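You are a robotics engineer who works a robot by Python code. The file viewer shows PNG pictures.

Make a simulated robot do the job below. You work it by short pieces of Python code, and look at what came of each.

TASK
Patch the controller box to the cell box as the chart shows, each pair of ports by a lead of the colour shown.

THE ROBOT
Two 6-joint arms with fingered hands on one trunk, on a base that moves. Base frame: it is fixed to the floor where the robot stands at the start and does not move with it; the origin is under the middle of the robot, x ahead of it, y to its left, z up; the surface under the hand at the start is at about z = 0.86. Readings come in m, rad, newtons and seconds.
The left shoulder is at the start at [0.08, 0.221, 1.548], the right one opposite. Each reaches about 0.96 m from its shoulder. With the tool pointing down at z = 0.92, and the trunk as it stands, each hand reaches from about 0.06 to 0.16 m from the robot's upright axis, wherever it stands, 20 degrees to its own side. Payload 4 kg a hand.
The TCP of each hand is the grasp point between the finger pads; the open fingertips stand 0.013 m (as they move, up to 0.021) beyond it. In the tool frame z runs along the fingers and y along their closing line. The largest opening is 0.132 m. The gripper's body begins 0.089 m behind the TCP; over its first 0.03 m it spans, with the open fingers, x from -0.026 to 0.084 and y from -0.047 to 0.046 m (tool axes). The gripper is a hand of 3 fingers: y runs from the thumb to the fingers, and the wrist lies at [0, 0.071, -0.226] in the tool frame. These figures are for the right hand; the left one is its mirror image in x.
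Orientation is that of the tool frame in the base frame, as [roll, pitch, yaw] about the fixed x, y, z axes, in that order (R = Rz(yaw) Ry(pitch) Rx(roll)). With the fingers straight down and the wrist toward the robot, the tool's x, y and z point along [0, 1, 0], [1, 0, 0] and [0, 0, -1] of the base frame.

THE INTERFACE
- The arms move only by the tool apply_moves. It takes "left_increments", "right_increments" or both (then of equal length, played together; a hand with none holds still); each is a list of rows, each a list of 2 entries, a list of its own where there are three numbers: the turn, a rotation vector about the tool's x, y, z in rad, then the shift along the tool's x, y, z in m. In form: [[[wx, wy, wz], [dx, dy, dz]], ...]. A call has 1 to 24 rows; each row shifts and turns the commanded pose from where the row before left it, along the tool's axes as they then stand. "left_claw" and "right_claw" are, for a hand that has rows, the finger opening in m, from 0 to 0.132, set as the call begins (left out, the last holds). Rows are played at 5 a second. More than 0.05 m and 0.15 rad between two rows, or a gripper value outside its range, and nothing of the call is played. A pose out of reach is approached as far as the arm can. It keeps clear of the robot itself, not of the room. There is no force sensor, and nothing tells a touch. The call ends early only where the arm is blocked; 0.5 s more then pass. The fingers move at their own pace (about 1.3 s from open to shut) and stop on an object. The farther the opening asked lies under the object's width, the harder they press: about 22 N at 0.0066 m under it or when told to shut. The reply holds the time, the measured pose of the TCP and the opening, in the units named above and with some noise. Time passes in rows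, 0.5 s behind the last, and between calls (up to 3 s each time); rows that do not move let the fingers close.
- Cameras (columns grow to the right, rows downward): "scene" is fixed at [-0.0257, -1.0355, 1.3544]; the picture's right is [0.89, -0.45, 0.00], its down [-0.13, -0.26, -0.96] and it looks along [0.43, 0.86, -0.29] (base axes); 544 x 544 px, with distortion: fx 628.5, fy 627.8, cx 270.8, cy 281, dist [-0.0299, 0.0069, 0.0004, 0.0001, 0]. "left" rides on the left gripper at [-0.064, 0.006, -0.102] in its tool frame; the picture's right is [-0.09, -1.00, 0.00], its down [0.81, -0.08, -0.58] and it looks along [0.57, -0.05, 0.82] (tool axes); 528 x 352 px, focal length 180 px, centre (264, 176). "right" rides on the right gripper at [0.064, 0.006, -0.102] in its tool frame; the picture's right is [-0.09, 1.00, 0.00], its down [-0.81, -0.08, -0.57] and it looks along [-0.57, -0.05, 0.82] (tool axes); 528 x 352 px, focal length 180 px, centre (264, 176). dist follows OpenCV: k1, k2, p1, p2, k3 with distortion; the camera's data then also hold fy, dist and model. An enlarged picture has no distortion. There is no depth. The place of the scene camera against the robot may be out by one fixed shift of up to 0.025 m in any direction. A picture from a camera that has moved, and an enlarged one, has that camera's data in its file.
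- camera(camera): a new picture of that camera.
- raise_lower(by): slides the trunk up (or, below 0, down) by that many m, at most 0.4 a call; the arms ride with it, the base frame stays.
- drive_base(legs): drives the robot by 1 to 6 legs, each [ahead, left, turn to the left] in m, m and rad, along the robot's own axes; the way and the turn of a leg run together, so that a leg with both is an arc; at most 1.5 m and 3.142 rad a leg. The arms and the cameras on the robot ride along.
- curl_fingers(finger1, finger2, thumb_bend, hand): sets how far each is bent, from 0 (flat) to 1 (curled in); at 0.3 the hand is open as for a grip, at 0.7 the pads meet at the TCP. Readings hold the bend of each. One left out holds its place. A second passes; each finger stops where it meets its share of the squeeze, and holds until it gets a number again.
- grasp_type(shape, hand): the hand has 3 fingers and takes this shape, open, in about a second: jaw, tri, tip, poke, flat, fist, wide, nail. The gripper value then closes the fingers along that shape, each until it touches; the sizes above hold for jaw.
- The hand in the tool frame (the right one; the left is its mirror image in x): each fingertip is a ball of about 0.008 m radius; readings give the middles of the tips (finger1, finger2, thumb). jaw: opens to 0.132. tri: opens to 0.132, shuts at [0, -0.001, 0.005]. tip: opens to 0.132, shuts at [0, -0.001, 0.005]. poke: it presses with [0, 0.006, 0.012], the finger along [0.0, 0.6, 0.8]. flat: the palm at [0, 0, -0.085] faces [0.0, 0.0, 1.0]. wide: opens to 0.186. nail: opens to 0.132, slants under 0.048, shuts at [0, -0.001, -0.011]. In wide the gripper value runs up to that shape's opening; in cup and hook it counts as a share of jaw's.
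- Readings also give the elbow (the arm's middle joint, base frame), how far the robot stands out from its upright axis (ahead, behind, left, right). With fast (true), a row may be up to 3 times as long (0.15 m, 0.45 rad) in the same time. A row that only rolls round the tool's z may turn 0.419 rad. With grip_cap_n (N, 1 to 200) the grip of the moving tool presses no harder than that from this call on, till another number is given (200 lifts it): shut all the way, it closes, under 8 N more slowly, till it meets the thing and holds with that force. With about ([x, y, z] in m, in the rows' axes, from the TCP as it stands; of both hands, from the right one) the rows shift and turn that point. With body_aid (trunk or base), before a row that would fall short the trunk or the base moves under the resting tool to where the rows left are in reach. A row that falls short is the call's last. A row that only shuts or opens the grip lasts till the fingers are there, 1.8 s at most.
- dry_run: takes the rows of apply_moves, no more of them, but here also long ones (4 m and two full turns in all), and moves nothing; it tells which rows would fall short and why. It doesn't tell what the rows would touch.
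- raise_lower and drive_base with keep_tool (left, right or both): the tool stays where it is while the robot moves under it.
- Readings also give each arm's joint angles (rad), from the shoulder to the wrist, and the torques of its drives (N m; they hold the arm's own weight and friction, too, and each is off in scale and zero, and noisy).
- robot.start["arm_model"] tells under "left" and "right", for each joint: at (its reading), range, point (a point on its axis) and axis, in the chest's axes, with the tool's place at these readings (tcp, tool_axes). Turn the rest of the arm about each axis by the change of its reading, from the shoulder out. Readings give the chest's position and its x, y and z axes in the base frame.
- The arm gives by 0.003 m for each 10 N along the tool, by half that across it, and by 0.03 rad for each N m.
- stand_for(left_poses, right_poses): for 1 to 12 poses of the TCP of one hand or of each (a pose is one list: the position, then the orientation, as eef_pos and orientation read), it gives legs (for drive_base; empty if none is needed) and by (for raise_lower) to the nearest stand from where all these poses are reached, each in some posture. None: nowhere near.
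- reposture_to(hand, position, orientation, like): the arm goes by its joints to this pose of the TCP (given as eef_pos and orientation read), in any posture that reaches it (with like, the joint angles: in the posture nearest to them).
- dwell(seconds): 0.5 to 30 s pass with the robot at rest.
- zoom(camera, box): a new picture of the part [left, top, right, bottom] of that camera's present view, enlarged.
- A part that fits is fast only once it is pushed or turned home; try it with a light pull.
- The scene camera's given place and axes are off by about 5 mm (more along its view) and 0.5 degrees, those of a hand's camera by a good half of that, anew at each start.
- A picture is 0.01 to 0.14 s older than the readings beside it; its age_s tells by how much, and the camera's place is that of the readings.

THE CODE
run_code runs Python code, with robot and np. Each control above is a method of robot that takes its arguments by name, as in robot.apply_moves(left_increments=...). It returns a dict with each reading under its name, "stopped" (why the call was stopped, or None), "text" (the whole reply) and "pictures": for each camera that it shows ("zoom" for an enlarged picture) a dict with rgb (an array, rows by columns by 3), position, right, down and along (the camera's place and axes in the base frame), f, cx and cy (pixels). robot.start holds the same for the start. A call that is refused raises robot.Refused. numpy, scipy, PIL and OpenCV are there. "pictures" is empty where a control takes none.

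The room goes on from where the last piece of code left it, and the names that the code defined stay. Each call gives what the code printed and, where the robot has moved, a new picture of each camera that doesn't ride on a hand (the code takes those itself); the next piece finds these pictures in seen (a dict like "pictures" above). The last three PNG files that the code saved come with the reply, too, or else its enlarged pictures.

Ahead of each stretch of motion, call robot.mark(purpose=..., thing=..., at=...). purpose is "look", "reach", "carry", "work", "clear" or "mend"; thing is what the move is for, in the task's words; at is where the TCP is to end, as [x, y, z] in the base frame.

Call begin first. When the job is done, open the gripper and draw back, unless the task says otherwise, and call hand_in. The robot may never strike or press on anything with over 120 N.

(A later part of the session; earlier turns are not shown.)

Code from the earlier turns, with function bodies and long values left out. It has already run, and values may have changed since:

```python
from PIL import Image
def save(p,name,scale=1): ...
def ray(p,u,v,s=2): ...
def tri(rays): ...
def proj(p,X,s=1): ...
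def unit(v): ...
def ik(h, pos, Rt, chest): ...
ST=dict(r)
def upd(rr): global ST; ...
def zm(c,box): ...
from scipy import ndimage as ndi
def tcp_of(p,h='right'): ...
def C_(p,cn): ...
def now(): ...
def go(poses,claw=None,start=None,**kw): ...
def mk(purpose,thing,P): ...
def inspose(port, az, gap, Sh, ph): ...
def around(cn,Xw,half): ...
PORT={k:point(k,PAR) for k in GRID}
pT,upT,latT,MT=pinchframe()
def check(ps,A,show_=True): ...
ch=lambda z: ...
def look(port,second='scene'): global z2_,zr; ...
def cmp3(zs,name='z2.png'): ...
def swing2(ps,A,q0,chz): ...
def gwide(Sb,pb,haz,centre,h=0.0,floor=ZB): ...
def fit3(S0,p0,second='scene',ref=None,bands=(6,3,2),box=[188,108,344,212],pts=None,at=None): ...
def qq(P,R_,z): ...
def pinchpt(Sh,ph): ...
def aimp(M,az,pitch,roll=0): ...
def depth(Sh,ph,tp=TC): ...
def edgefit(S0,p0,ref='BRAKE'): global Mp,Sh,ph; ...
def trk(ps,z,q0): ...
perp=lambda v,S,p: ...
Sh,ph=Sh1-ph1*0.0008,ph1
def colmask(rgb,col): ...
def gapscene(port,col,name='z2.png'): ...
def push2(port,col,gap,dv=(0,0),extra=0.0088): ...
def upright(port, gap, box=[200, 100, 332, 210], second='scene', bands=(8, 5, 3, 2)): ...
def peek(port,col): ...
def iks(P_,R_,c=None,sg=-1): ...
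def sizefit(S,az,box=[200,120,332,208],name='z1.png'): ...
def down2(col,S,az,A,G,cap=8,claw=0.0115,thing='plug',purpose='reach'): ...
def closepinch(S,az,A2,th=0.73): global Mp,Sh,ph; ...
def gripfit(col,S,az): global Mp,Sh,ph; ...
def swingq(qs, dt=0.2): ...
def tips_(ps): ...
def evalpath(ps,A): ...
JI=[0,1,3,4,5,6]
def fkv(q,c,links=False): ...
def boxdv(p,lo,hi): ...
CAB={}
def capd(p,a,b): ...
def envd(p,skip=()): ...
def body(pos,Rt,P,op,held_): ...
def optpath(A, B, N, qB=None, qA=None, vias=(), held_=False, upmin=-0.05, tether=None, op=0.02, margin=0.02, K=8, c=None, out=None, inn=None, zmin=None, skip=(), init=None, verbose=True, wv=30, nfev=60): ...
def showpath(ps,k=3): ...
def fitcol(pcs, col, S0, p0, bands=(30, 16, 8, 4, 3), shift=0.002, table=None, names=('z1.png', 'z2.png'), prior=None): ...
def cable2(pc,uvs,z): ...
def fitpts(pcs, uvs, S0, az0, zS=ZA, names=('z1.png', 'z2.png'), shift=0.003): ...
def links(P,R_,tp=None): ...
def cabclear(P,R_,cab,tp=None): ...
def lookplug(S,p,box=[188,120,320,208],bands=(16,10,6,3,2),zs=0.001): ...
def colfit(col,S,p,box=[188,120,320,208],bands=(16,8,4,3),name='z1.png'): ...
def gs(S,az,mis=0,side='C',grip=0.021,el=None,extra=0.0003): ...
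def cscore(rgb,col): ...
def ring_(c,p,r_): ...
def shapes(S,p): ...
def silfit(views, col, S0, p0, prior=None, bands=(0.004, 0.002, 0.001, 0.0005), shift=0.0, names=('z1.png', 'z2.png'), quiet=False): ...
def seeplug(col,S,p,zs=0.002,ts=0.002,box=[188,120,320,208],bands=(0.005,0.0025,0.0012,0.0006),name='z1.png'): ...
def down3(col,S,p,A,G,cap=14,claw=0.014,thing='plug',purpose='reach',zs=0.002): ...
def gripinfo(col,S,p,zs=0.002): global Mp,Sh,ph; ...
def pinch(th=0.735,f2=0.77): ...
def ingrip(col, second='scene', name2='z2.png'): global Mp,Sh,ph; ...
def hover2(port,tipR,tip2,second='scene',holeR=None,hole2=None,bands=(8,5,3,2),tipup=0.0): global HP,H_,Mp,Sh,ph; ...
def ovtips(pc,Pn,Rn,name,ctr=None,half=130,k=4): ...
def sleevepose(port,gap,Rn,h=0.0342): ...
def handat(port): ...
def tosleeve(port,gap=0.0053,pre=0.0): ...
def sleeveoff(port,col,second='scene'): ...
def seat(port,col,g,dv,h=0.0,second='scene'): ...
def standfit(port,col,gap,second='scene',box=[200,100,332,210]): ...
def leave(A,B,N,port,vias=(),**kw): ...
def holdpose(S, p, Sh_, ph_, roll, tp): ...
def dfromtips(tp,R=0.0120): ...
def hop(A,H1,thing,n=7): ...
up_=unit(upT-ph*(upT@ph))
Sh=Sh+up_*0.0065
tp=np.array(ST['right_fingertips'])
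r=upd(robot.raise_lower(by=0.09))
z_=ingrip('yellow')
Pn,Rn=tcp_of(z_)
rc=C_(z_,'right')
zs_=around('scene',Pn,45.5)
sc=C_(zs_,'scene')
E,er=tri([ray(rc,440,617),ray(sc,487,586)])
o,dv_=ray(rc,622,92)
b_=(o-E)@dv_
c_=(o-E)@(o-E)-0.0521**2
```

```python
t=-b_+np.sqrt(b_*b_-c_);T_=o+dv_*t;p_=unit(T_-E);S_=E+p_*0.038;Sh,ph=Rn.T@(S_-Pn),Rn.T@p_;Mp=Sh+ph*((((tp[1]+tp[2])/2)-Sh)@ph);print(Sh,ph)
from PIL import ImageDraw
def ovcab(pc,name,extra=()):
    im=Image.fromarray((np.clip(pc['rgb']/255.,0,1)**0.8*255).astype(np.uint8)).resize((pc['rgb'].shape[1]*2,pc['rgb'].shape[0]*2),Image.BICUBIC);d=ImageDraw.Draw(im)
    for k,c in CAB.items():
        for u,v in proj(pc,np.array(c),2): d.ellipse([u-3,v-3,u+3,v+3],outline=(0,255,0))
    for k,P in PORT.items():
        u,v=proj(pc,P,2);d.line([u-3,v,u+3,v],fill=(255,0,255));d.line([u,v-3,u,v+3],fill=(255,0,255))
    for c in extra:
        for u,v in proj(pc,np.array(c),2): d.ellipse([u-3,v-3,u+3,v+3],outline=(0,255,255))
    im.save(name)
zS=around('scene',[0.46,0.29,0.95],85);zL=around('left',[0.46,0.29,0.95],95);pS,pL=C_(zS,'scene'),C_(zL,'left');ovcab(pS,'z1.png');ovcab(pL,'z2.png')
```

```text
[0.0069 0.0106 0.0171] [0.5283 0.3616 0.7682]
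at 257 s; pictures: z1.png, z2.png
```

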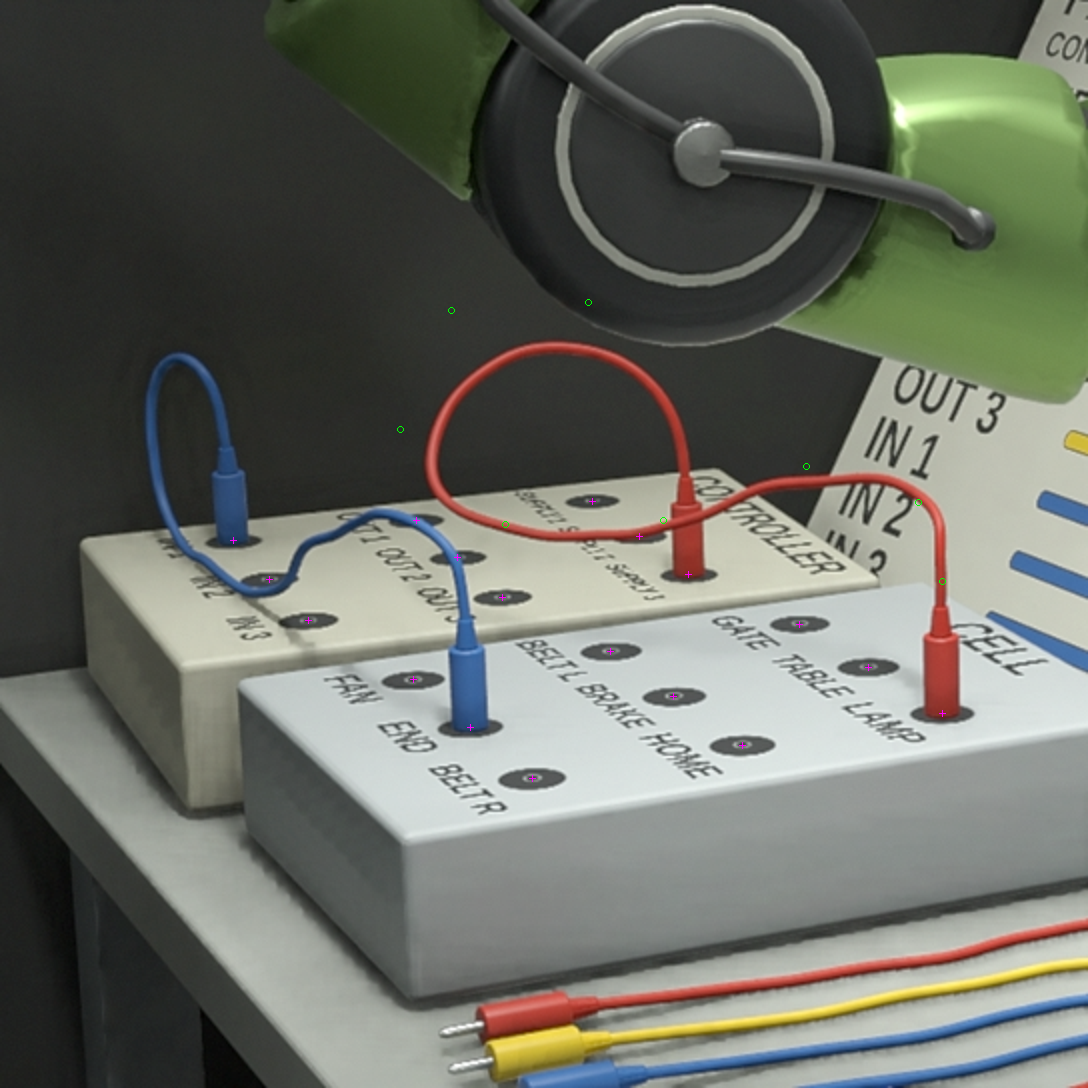

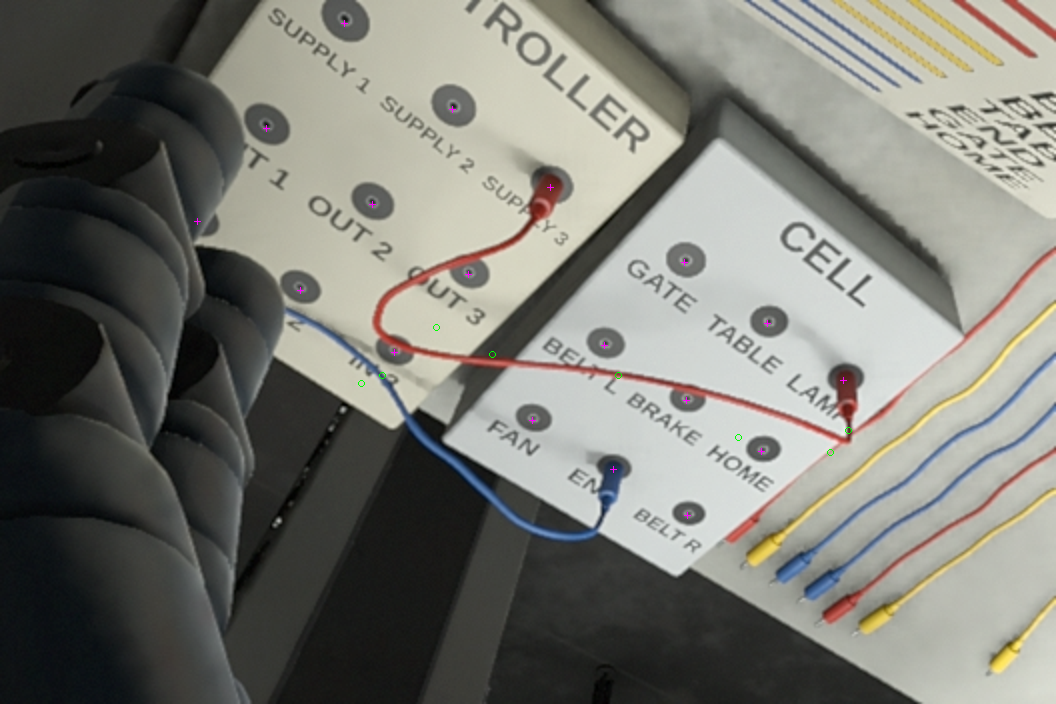

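```python
def resamp(P,n):
    P=np.array(P,float);s=np.r_[0,np.cumsum(np.linalg.norm(np.diff(P,axis=0),axis=1))];u=np.linspace(0,s[-1],n);return np.stack([np.interp(u,s,P[:,k]) for k in range(P.shape[1])],1)
def cab3(pa,A,pb,B,n=90,m=16,openend=False):
    ra=[ray(pa,*p) for p in resamp(A,n)];rb=[ray(pb,*p) for p in resamp(B,n)];oa,ob=ra[0][0],rb[0][0];da=np.array([r[1] for r in ra])[:,None];db=np.array([r[1] for r in rb])[None]
    N=np.cross(da,db);nn=np.linalg.norm(N,axis=-1);C=np.abs(N@(ob-oa))/nn;ta=(np.cross(ob-oa,db)*N).sum(-1)/nn**2;X=oa+ta[...,None]*da
    D=np.full((n,n),9.);D[0,0]=0;Bk={}
    for i in range(n):
        for j in range(n):
            for a,b in((1,1),(1,0),(0,1)):
                if i-a>=0 and j-b>=0:
                    v=D[i-a,j-b]+C[i,j]+0.15*np.linalg.norm(X[i,j]-X[i-a,j-b])
                    if v<D[i,j]: D[i,j]=v;Bk[i,j]=(i-a,j-b)
    k=(int(np.argmin(D[:,-1]/np.arange(n,2*n))) if openend else n-1,n-1);path=[k]
    while k in Bk: k=Bk[k];path.append(k)
    P=np.array([X[k] for k in path[::-1]]);P=ndi.gaussian_filter1d(P,2.5,axis=0,mode='nearest');print('miss %.1f mm, length %.3f'%(np.mean([C[k] for k in path])*1e3,np.linalg.norm(np.diff(P,axis=0),axis=1).sum()));return resamp(P,m)
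CAB['red8']=cab3(pS,[(940,610),(941,540),(930,503),(895,483),(850,479),(790,483),(740,497),(690,520),(620,533),(550,535),(490,523),(450,503),(432,470),(438,425),(465,385),(510,355),(555,347),(610,358),(655,390),(678,435),(686,480)],pL,[(848,410),(848,440),(800,422),(740,401),(680,385),(620,376),(550,367),(480,361),(420,352),(390,343),(377,322),(390,297),(430,274),(480,255),(520,238),(541,212)])
print(np.round(CAB['red8'],3))
cb=cab3(pS,[(466,620),(462,570),(440,535),(400,515),(370,513),(340,535),(305,550),(290,580),(260,592),(225,575),(185,550)],pL,[(607,505),(597,530),(560,538),(520,522),(480,487),(450,458),(415,425),(385,378),(340,335),(290,312)],m=10,openend=True);print(np.round(cb,3))
ovcab(pS,'z1.png',[cb]);ovcab(pL,'z2.png',[cb])
```

```text
miss 1.0 mm, length 0.419
[[0.544 0.136 0.957]
 [0.547 0.145 0.98 ]
 [0.545 0.171 0.989]
 [0.535 0.197 0.987]
 [0.52  0.22  0.98 ]
 [0.502 0.238 0.97 ]
 [0.483 0.257 0.961]
 [0.465 0.277 0.957]
 [0.448 0.3   0.956]
 [0.438 0.325 0.962]
 [0.44  0.347 0.978]
 [0.458 0.358 0.995]
 [0.484 0.365 1.003]
 [0.509 0.356 1.   ]
 [0.526 0.342 0.983]
 [0.533 0.335 0.958]]
miss 0.5 mm, length 0.240
[[0.396 0.194 0.956]
 [0.394 0.203 0.979]
 [0.385 0.227 0.985]
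 [0.383 0.253 0.979]
 [0.379 0.276 0.968]
 [0.379 0.301 0.958]
 [0.374 0.32  0.942]
 [0.38  0.345 0.933]
 [0.379 0.369 0.924]
 [0.374 0.395 0.921]]
at 257 s; pictures: z1.png, z2.png
```

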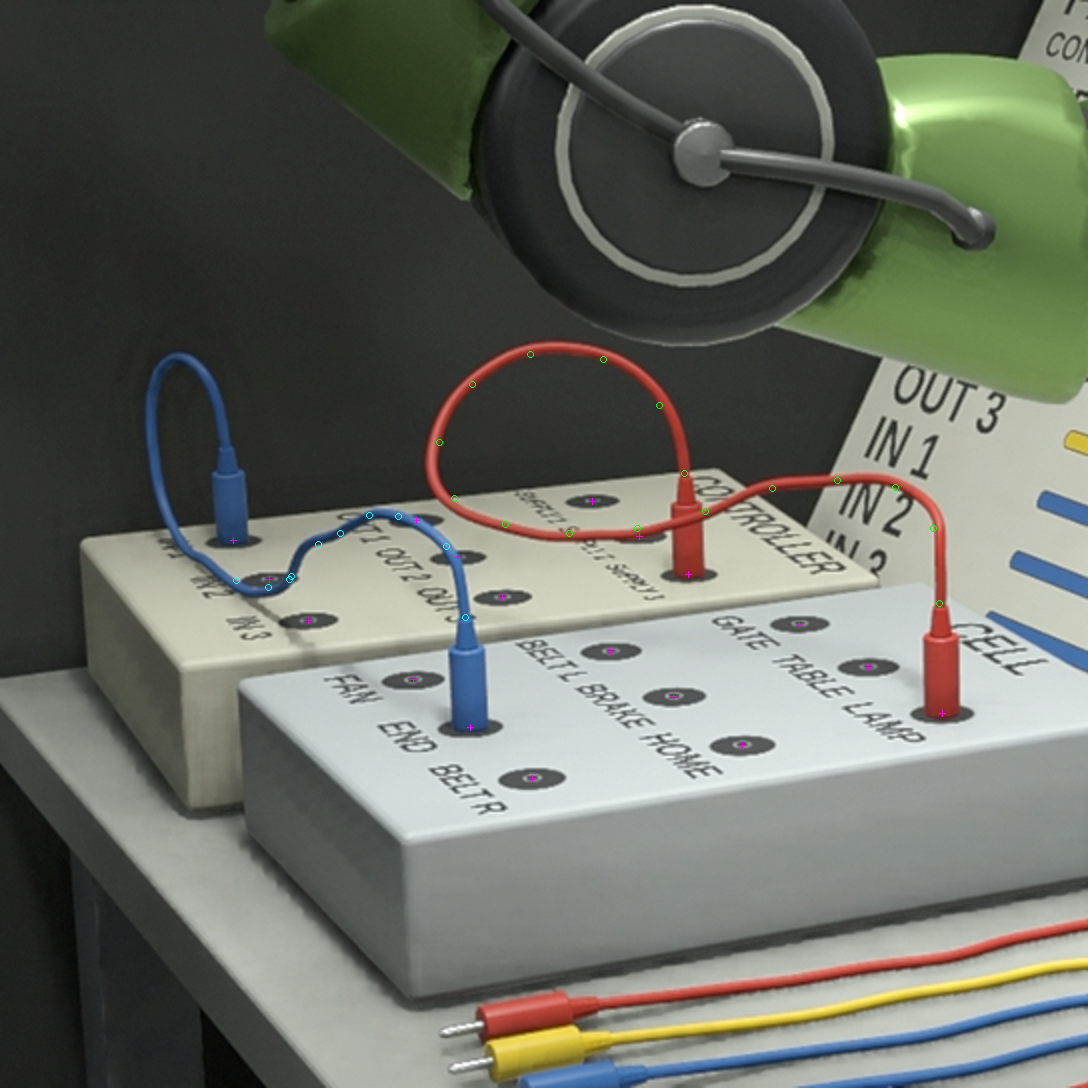

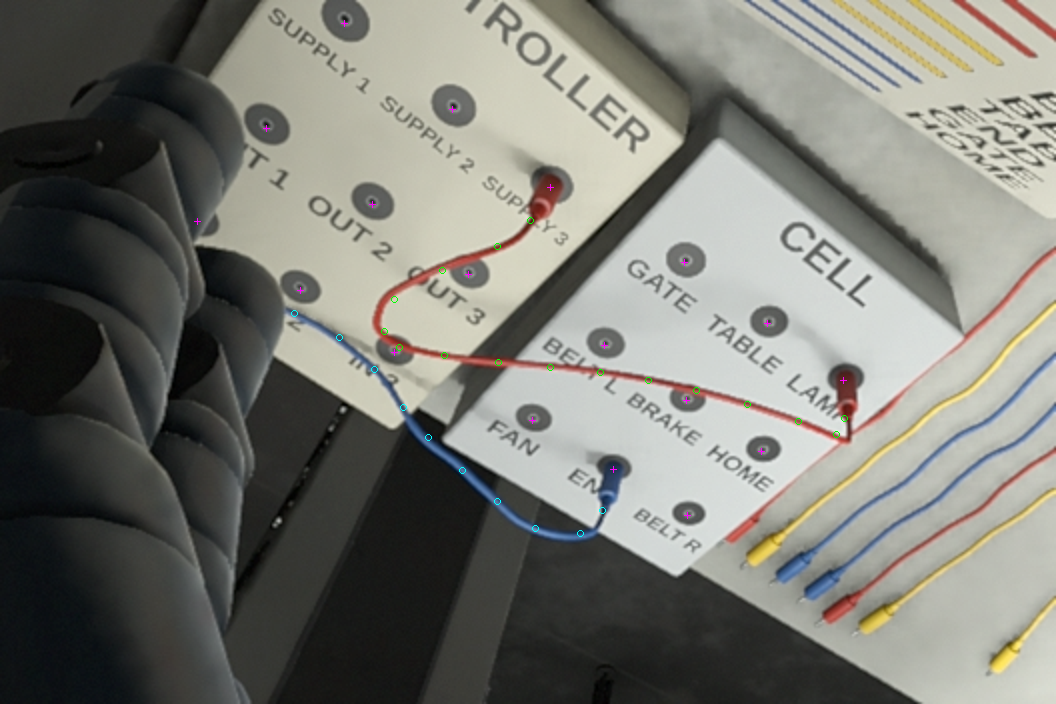

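```python
CAB['blue1']=np.vstack([cb,[[0.372,0.425,0.93],[0.372,0.455,0.955],[0.378,0.475,0.98],[0.388,0.47,0.985],[0.391,0.46,0.96]]])
def leanscan(port,azs,zs,Sh_=None,ph_=None):
    Sh_=Sh if Sh_ is None else Sh_;ph_=ph if ph_ is None else ph_
    for az in azs:
        B=inspose(port,az,0.014,Sh_,ph_);F=sleevepose(port,0,B[1]);ok=[]
        for z in zs:
            s=[[x for x in ik('right',*P_,ch(z)) if x[0][5]<0] for P_ in(B,F)]
            if s[0] and s[1] and min(s[0][0][1],s[1][0][1])>0.06: ok.append((z,round(min(s[0][0][1],s[1][0][1]),2),s[1][0][0]))
        if not ok: print(az,'-');continue
        z,_,q=ok[len(ok)//2];pe,Re,Pe=fkv(q[JI][None],ch(z),True);b,rad=body(pe,Re,Pe,0.02,False);D=(envd(b)-rad[:,None])[0]
        near=np.linalg.norm(b[0]-F[0],axis=1)<0.06
        cc={k:(round(min(capd(b[0][near],c[i],c[i+1]).__sub__(rad[near]).min() for i in range(len(c)-1))*1e3-2),round(min(capd(b[0][~near],c[i],c[i+1]).__sub__(rad[~near]).min() for i in range(len(c)-1))*1e3-2)) for k,c in CAB.items()}
        print(az,[(a,b_) for a,b_,_ in ok],'q7 %.2f'%q[6],'plugs %d chart %d'%(D[:,7].min()*1e3,D[:,5].min()*1e3),{k:v for k,v in cc.items() if min(v)<15})
leanscan('BELT L',range(-10,-181,-10),(1.36,1.40,1.44,1.48,1.52))
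```

```text
-10 [(1.36, np.float64(0.09)), (1.4, np.float64(0.12)), (1.44, np.float64(0.16)), (1.48, np.float64(0.21)), (1.52, np.float64(0.28))] q7 2.03 plugs 43 chart 107 {'red8': (-8, -9)}
-20 [(1.36, np.float64(0.2)), (1.4, np.float64(0.24)), (1.44, np.float64(0.28)), (1.48, np.float64(0.32)), (1.52, np.float64(0.37))] q7 2.15 plugs 36 chart 117 {'red8': (-4, -7)}
-30 [(1.36, np.float64(0.32)), (1.4, np.float64(0.36)), (1.44, np.float64(0.4)), (1.48, np.float64(0.44)), (1.52, np.float64(0.49))] q7 2.25 plugs 32 chart 122 {'red8': (-3, 7)}
-40 [(1.36, np.float64(0.4)), (1.4, np.float64(0.49)), (1.44, np.float64(0.53)), (1.48, np.float64(0.58)), (1.52, np.float64(0.62))] q7 2.35 plugs 32 chart 130 {'red8': (-1, 15)}
-50 [(1.36, np.float64(0.31)), (1.4, np.float64(0.41)), (1.44, np.float64(0.51)), (1.48, np.float64(0.62)), (1.52, np.float64(0.73))] q7 2.45 plugs 15 chart 141 {'red8': (-1, -1)}
-60 [(1.36, np.float64(0.2)), (1.4, np.float64(0.3)), (1.44, np.float64(0.4)), (1.48, np.float64(0.51)), (1.52, np.float64(0.63))] q7 2.56 plugs 0 chart 155 {'red8': (0, -9)}
-70 [(1.36, np.float64(0.07)), (1.4, np.float64(0.17)), (1.44, np.float64(0.27)), (1.48, np.float64(0.39)), (1.52, np.float64(0.51))] q7 2.69 plugs -4 chart 170 {'red8': (-1, 1)}
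-80 [(1.44, np.float64(0.1)), (1.48, np.float64(0.22)), (1.52, np.float64(0.35))] q7 2.73 plugs 7 chart 187 {'red8': (-1, 19)}
-90 [(1.52, np.float64(0.09))] q7 2.84 plugs 10 chart 194 {'red8': (-4, 34)}
-100 [(1.36, np.float64(0.29)), (1.4, np.float64(0.25)), (1.44, np.float64(0.21)), (1.48, np.float64(0.15))] q7 -2.80 plugs 3 chart 194 {'red8': (-5, 39), 'blue1': (29, 13)}
-110 [(1.36, np.float64(0.38)), (1.4, np.float64(0.46)), (1.44, np.float64(0.56)), (1.48, np.float64(0.67)), (1.52, np.float64(0.79))] q7 -2.31 plugs -6 chart 194 {'red8': (-3, 45), 'blue1': (25, 5)}
-120 [(1.36, np.float64(0.37)), (1.4, np.float64(0.46)), (1.44, np.float64(0.56)), (1.48, np.float64(0.67)), (1.52, np.float64(0.79))] q7 -1.89 plugs -7 chart 195 {'red8': (-1, 51), 'blue1': (21, -4)}
-130 [(1.36, np.float64(0.39)), (1.4, np.float64(0.48)), (1.44, np.float64(0.58)), (1.48, np.float64(0.69)), (1.52, np.float64(0.8))] q7 -1.61 plugs 2 chart 197 {'red8': (2, 58), 'blue1': (20, -8)}
-140 [(1.36, np.float64(0.44)), (1.4, np.float64(0.52)), (1.44, np.float64(0.62)), (1.48, np.float64(0.73)), (1.52, np.float64(0.84))] q7 -1.43 plugs 8 chart 199 {'red8': (4, 64), 'blue1': (20, -10)}
-150 [(1.36, np.float64(0.5)), (1.4, np.float64(0.58)), (1.44, np.float64(0.68)), (1.48, np.float64(0.73)), (1.52, np.float64(0.78))] q7 -1.31 plugs 3 chart 201 {'red8': (2, 61), 'blue1': (19, -8)}
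-160 [(1.36, np.float64(0.4)), (1.4, np.float64(0.45)), (1.44, np.float64(0.49)), (1.48, np.float64(0.53)), (1.52, np.float64(0.58))] q7 -1.22 plugs 7 chart 204 {'red8': (1, 54), 'blue1': (18, -4)}
-170 [(1.36, np.float64(0.24)), (1.4, np.float64(0.27)), (1.44, np.float64(0.31)), (1.48, np.float64(0.35)), (1.52, np.float64(0.39))] q7 -1.13 plugs 18 chart 207 {'red8': (0, 45), 'blue1': (19, 4)}
-180 [(1.36, np.float64(0.08)), (1.4, np.float64(0.11)), (1.44, np.float64(0.14)), (1.48, np.float64(0.18)), (1.52, np.float64(0.22))] q7 -1.05 plugs 32 chart 209 {'red8': (-2, 36), 'blue1': (23, 12)}
at 257 s; pictures: none, as the robot has not moved
```

```python
A=now();B=inspose('BELT L',-40,0.016,Sh,ph);B=(B[0]+[-0.004,-0.004,0],B[1])
ps,inf=optpath(A,B,30,vias=[[0.70,-0.03,1.05],[0.51,0.15,1.06]],held_=True,upmin=-0.08,inn=((0.25,0.45,-1),0.03),margin=0.025)
print(check(ps,A));print(np.round([p+R_@Mp for p,R_ in ps][::2],3));print(np.round(inf['Q'][::3],2))
```

```text
{'cost': 0.47, 'pen': {'len': 0.11, 'rot': 0.07, 'q': 0.06, 'acc': 0.12, 'qacc': 0.07, 'clear': 0.03}, 'clear': {'cables': 0.023}, 'wmax': 0.116, 'vmax': 0.03, 'upmin': -0.001, 'end': [0.124, 0.021]}
right 30 rows; far: [] min margin 0.15 max step 0.10 end q [-0.27  0.27  0.    1.49  1.18 -1.48  2.41]
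right clear {'table': (0.084, 29, 0), 'back': (0.045, 0, 0), 'left': (0.238, 29, 2), 'cell': (0.024, 29, 0), 'ctrl': (0.052, 29, 2), 'chart': (0.12, 13, 2)}
every row is in reach
True
[[ 0.834 -0.078  0.97 ]
 [ 0.823 -0.079  0.979]
 [ 0.808 -0.078  0.991]
 [ 0.788 -0.074  1.004]
 [ 0.764 -0.068  1.019]
 [ 0.738 -0.057  1.034]
 [ 0.709 -0.037  1.046]
 [ 0.676 -0.008  1.055]
 [ 0.639  0.028  1.062]
 [ 0.595  0.068  1.067]
 [ 0.55   0.109  1.067]
 [ 0.51   0.151  1.058]
 [ 0.478  0.189  1.04 ]
 [ 0.46   0.22   1.012]
 [ 0.463  0.245  0.977]]
[[ 0.19  0.73  0.    0.79  0.8  -1.34  0.3 ]
 [ 0.21  0.72  0.    0.85  0.81 -1.45  0.4 ]
 [ 0.22  0.7   0.    0.96  0.85 -1.59  0.56]
 [ 0.23  0.66  0.    1.12  0.9  -1.74  0.77]
 [ 0.22  0.59  0.    1.31  0.98 -1.83  1.03]
 [ 0.17  0.5   0.    1.5   1.06 -1.86  1.3 ]
 [ 0.1   0.4   0.    1.68  1.14 -1.86  1.59]
 [-0.01  0.33  0.    1.8   1.2  -1.85  1.88]
 [-0.14  0.28  0.    1.79  1.22 -1.8   2.12]
 [-0.24  0.27  0.    1.65  1.21 -1.67  2.32]
 [-0.27  0.27  0.    1.49  1.18 -1.48  2.41]]
at 257 s; pictures: scene, 1059_zoom.png
```

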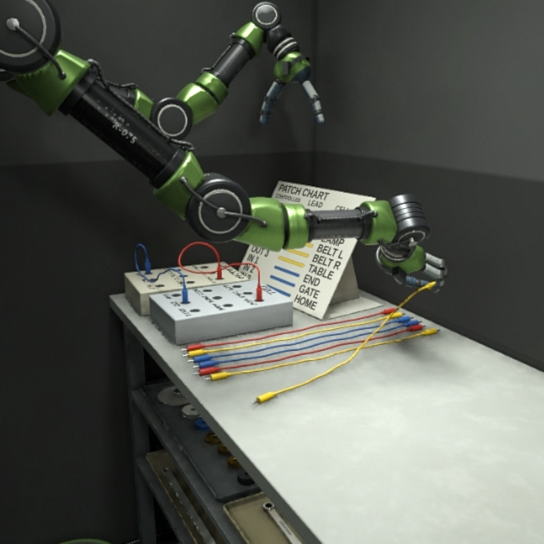

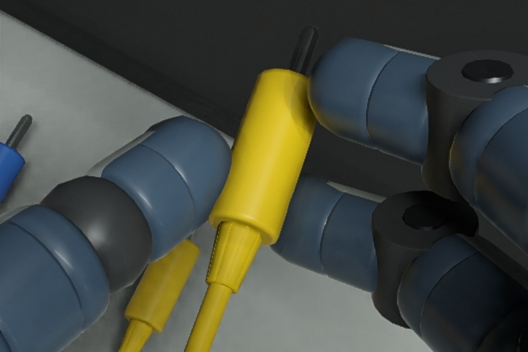

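```python
mk('carry','yellow lead, plug to BELT L',B[0]);go(ps,start=A);print(ST['right_fingertips']);look('BELT L')
```

```text
t 264.7 err [-2.3807  0.7575  1.3385] mm [ 0.0007  0.0013 -0.0027] w 0.0127 cz 1.4374
[[0.0121, 0.021, 0.0052], [-0.0122, 0.0042, -0.0002], [-0.0002, -0.0039, 0.002]]
crop origin (384, 408)
at 265 s; pictures: scene, z1.png, z2.png
```

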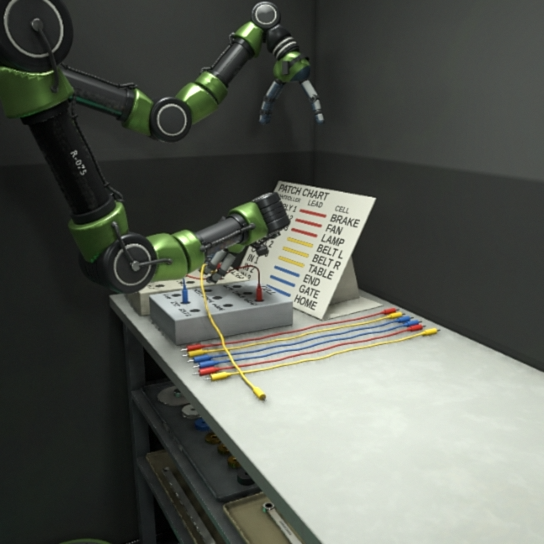

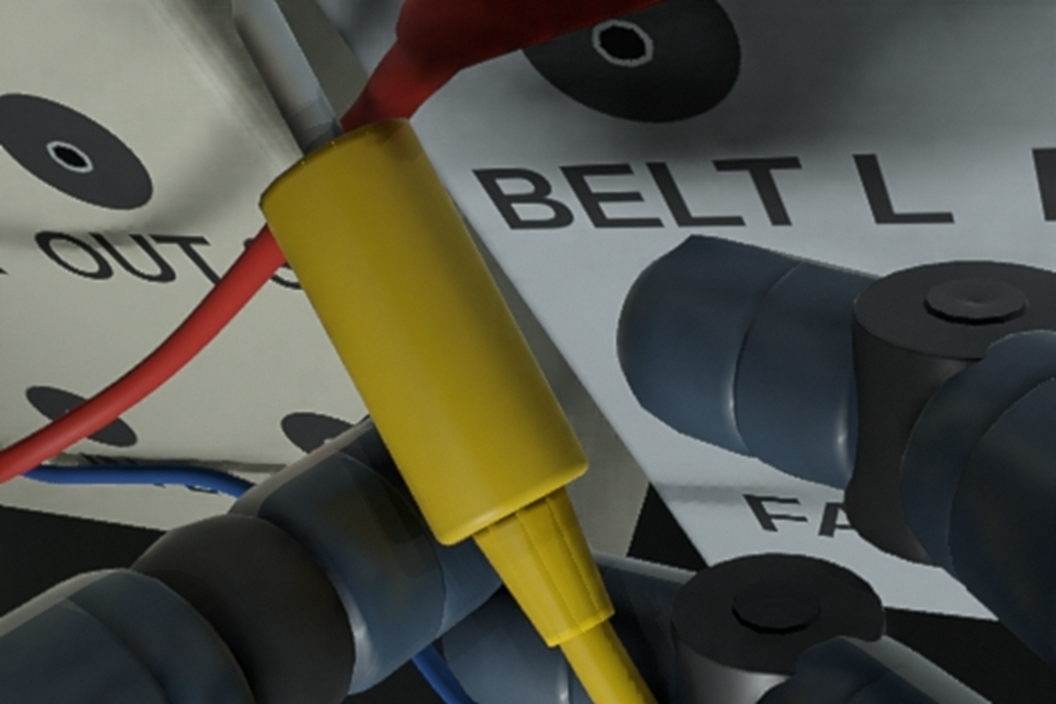

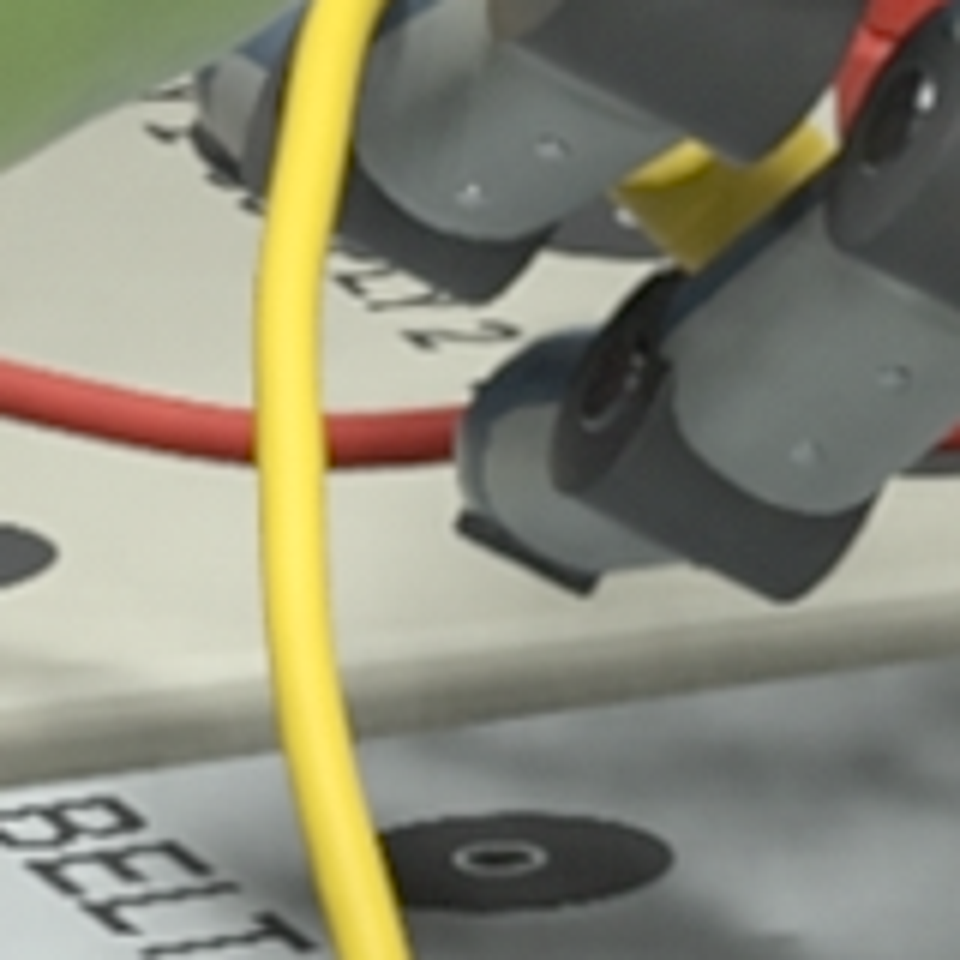

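```python
r=robot.camera(camera='right');save(r['pictures']['right'],'z1.png',2)
Pn,Rn=now();print(Pn,Rn,ST['right_bend'])
zS=around('scene',Pn,60);zL=around('left',Pn,55);pS,pL=C_(zS,'scene'),C_(zL,'left');ovcab(pS,'z2.png');ovcab(pL,'z3.png')
```

```text
[0.4684 0.2513 0.9693] [[ 0.8408 -0.3414 -0.4201]
 [-0.1103 -0.8678  0.4845]
 [-0.53   -0.3611 -0.7673]] [0.62, 0.73, 0.73]
at 265 s; pictures: z1.png, z2.png, z3.png
```

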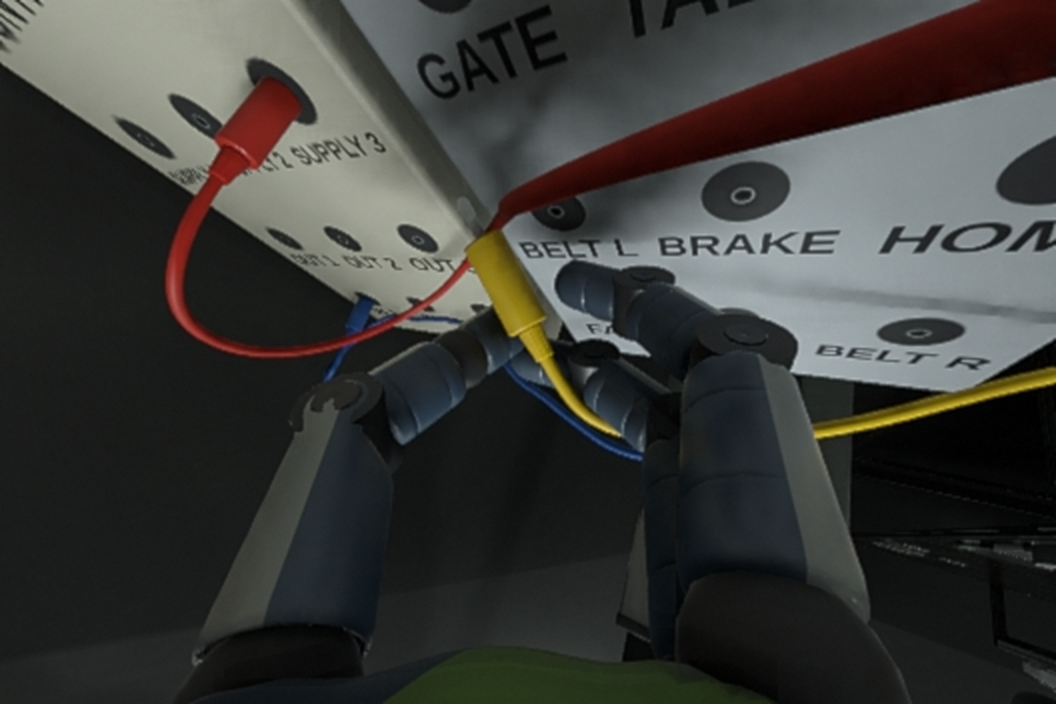

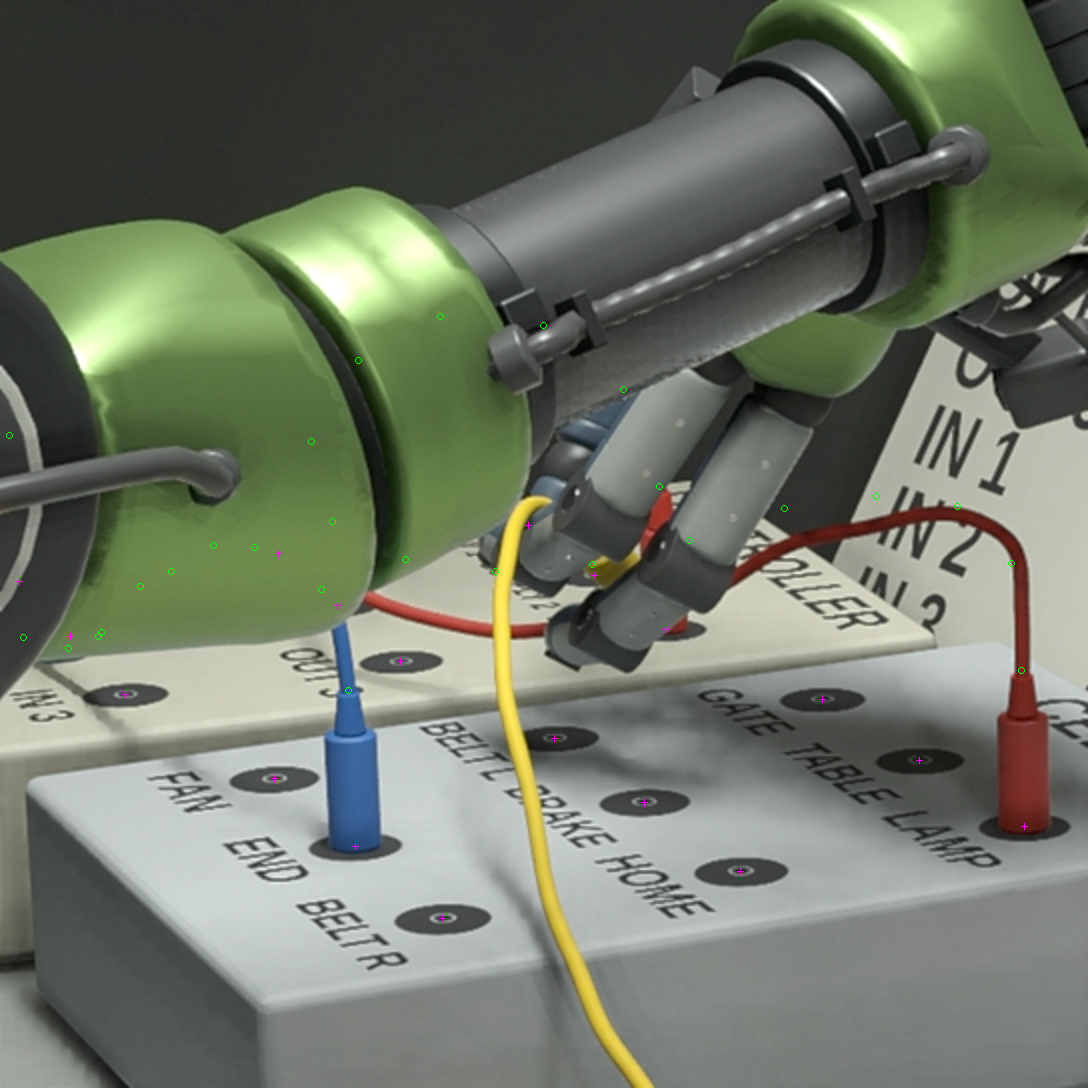

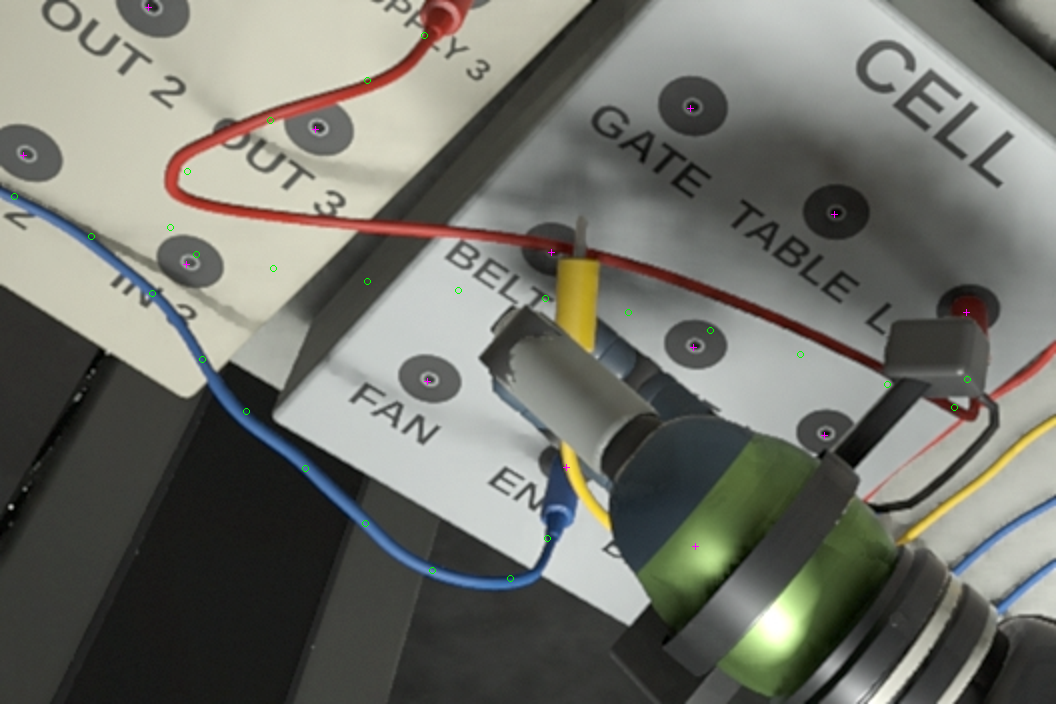

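```python
print(np.round(inf['sw'][0].T,3))
z_=zm('right',[190,80,340,180]);rc=C_(z_,'right');save(z_,'z1.png',2)
zl=around('left',[0.48,0.26,0.96],44);pl=C_(zl,'left');save(zl,'z2.png',2)
import linecache
ks=sorted([k for k in linecache.cache if k.startswith('code')],key=lambda k:int(''.join(c for c in k if c.isdigit()) or 0));print(ks[-30:])
```

```text
[[ 0.     0.002  0.005  0.007  0.01   0.014  0.018  0.023  0.028  0.033  0.038  0.043  0.049  0.056  0.062  0.07   0.077  0.085  0.092  0.099  0.107
   0.114  0.12   0.126  0.131  0.134  0.134  0.129  0.125  0.124]
 [-0.    -0.    -0.001 -0.001 -0.001 -0.001  0.     0.001  0.002  0.004  0.006  0.007  0.009  0.01   0.011  0.012  0.013  0.013  0.013  0.013  0.012
   0.011  0.011  0.012  0.014  0.017  0.02   0.022  0.022  0.021]]
['code214', 'code215', 'code216', 'code217', 'code218', 'code219', 'code220', 'code221', 'code222', 'code223', 'code224', 'code225', 'code226', 'code227', 'code228', 'code229', 'code230', 'code231', 'code232', 'code233', 'code234', 'code235', 'code236', 'code237', 'code238', 'code239', 'code240', 'code241', 'code242', 'code243']
at 265 s; pictures: z1.png, z2.png
```

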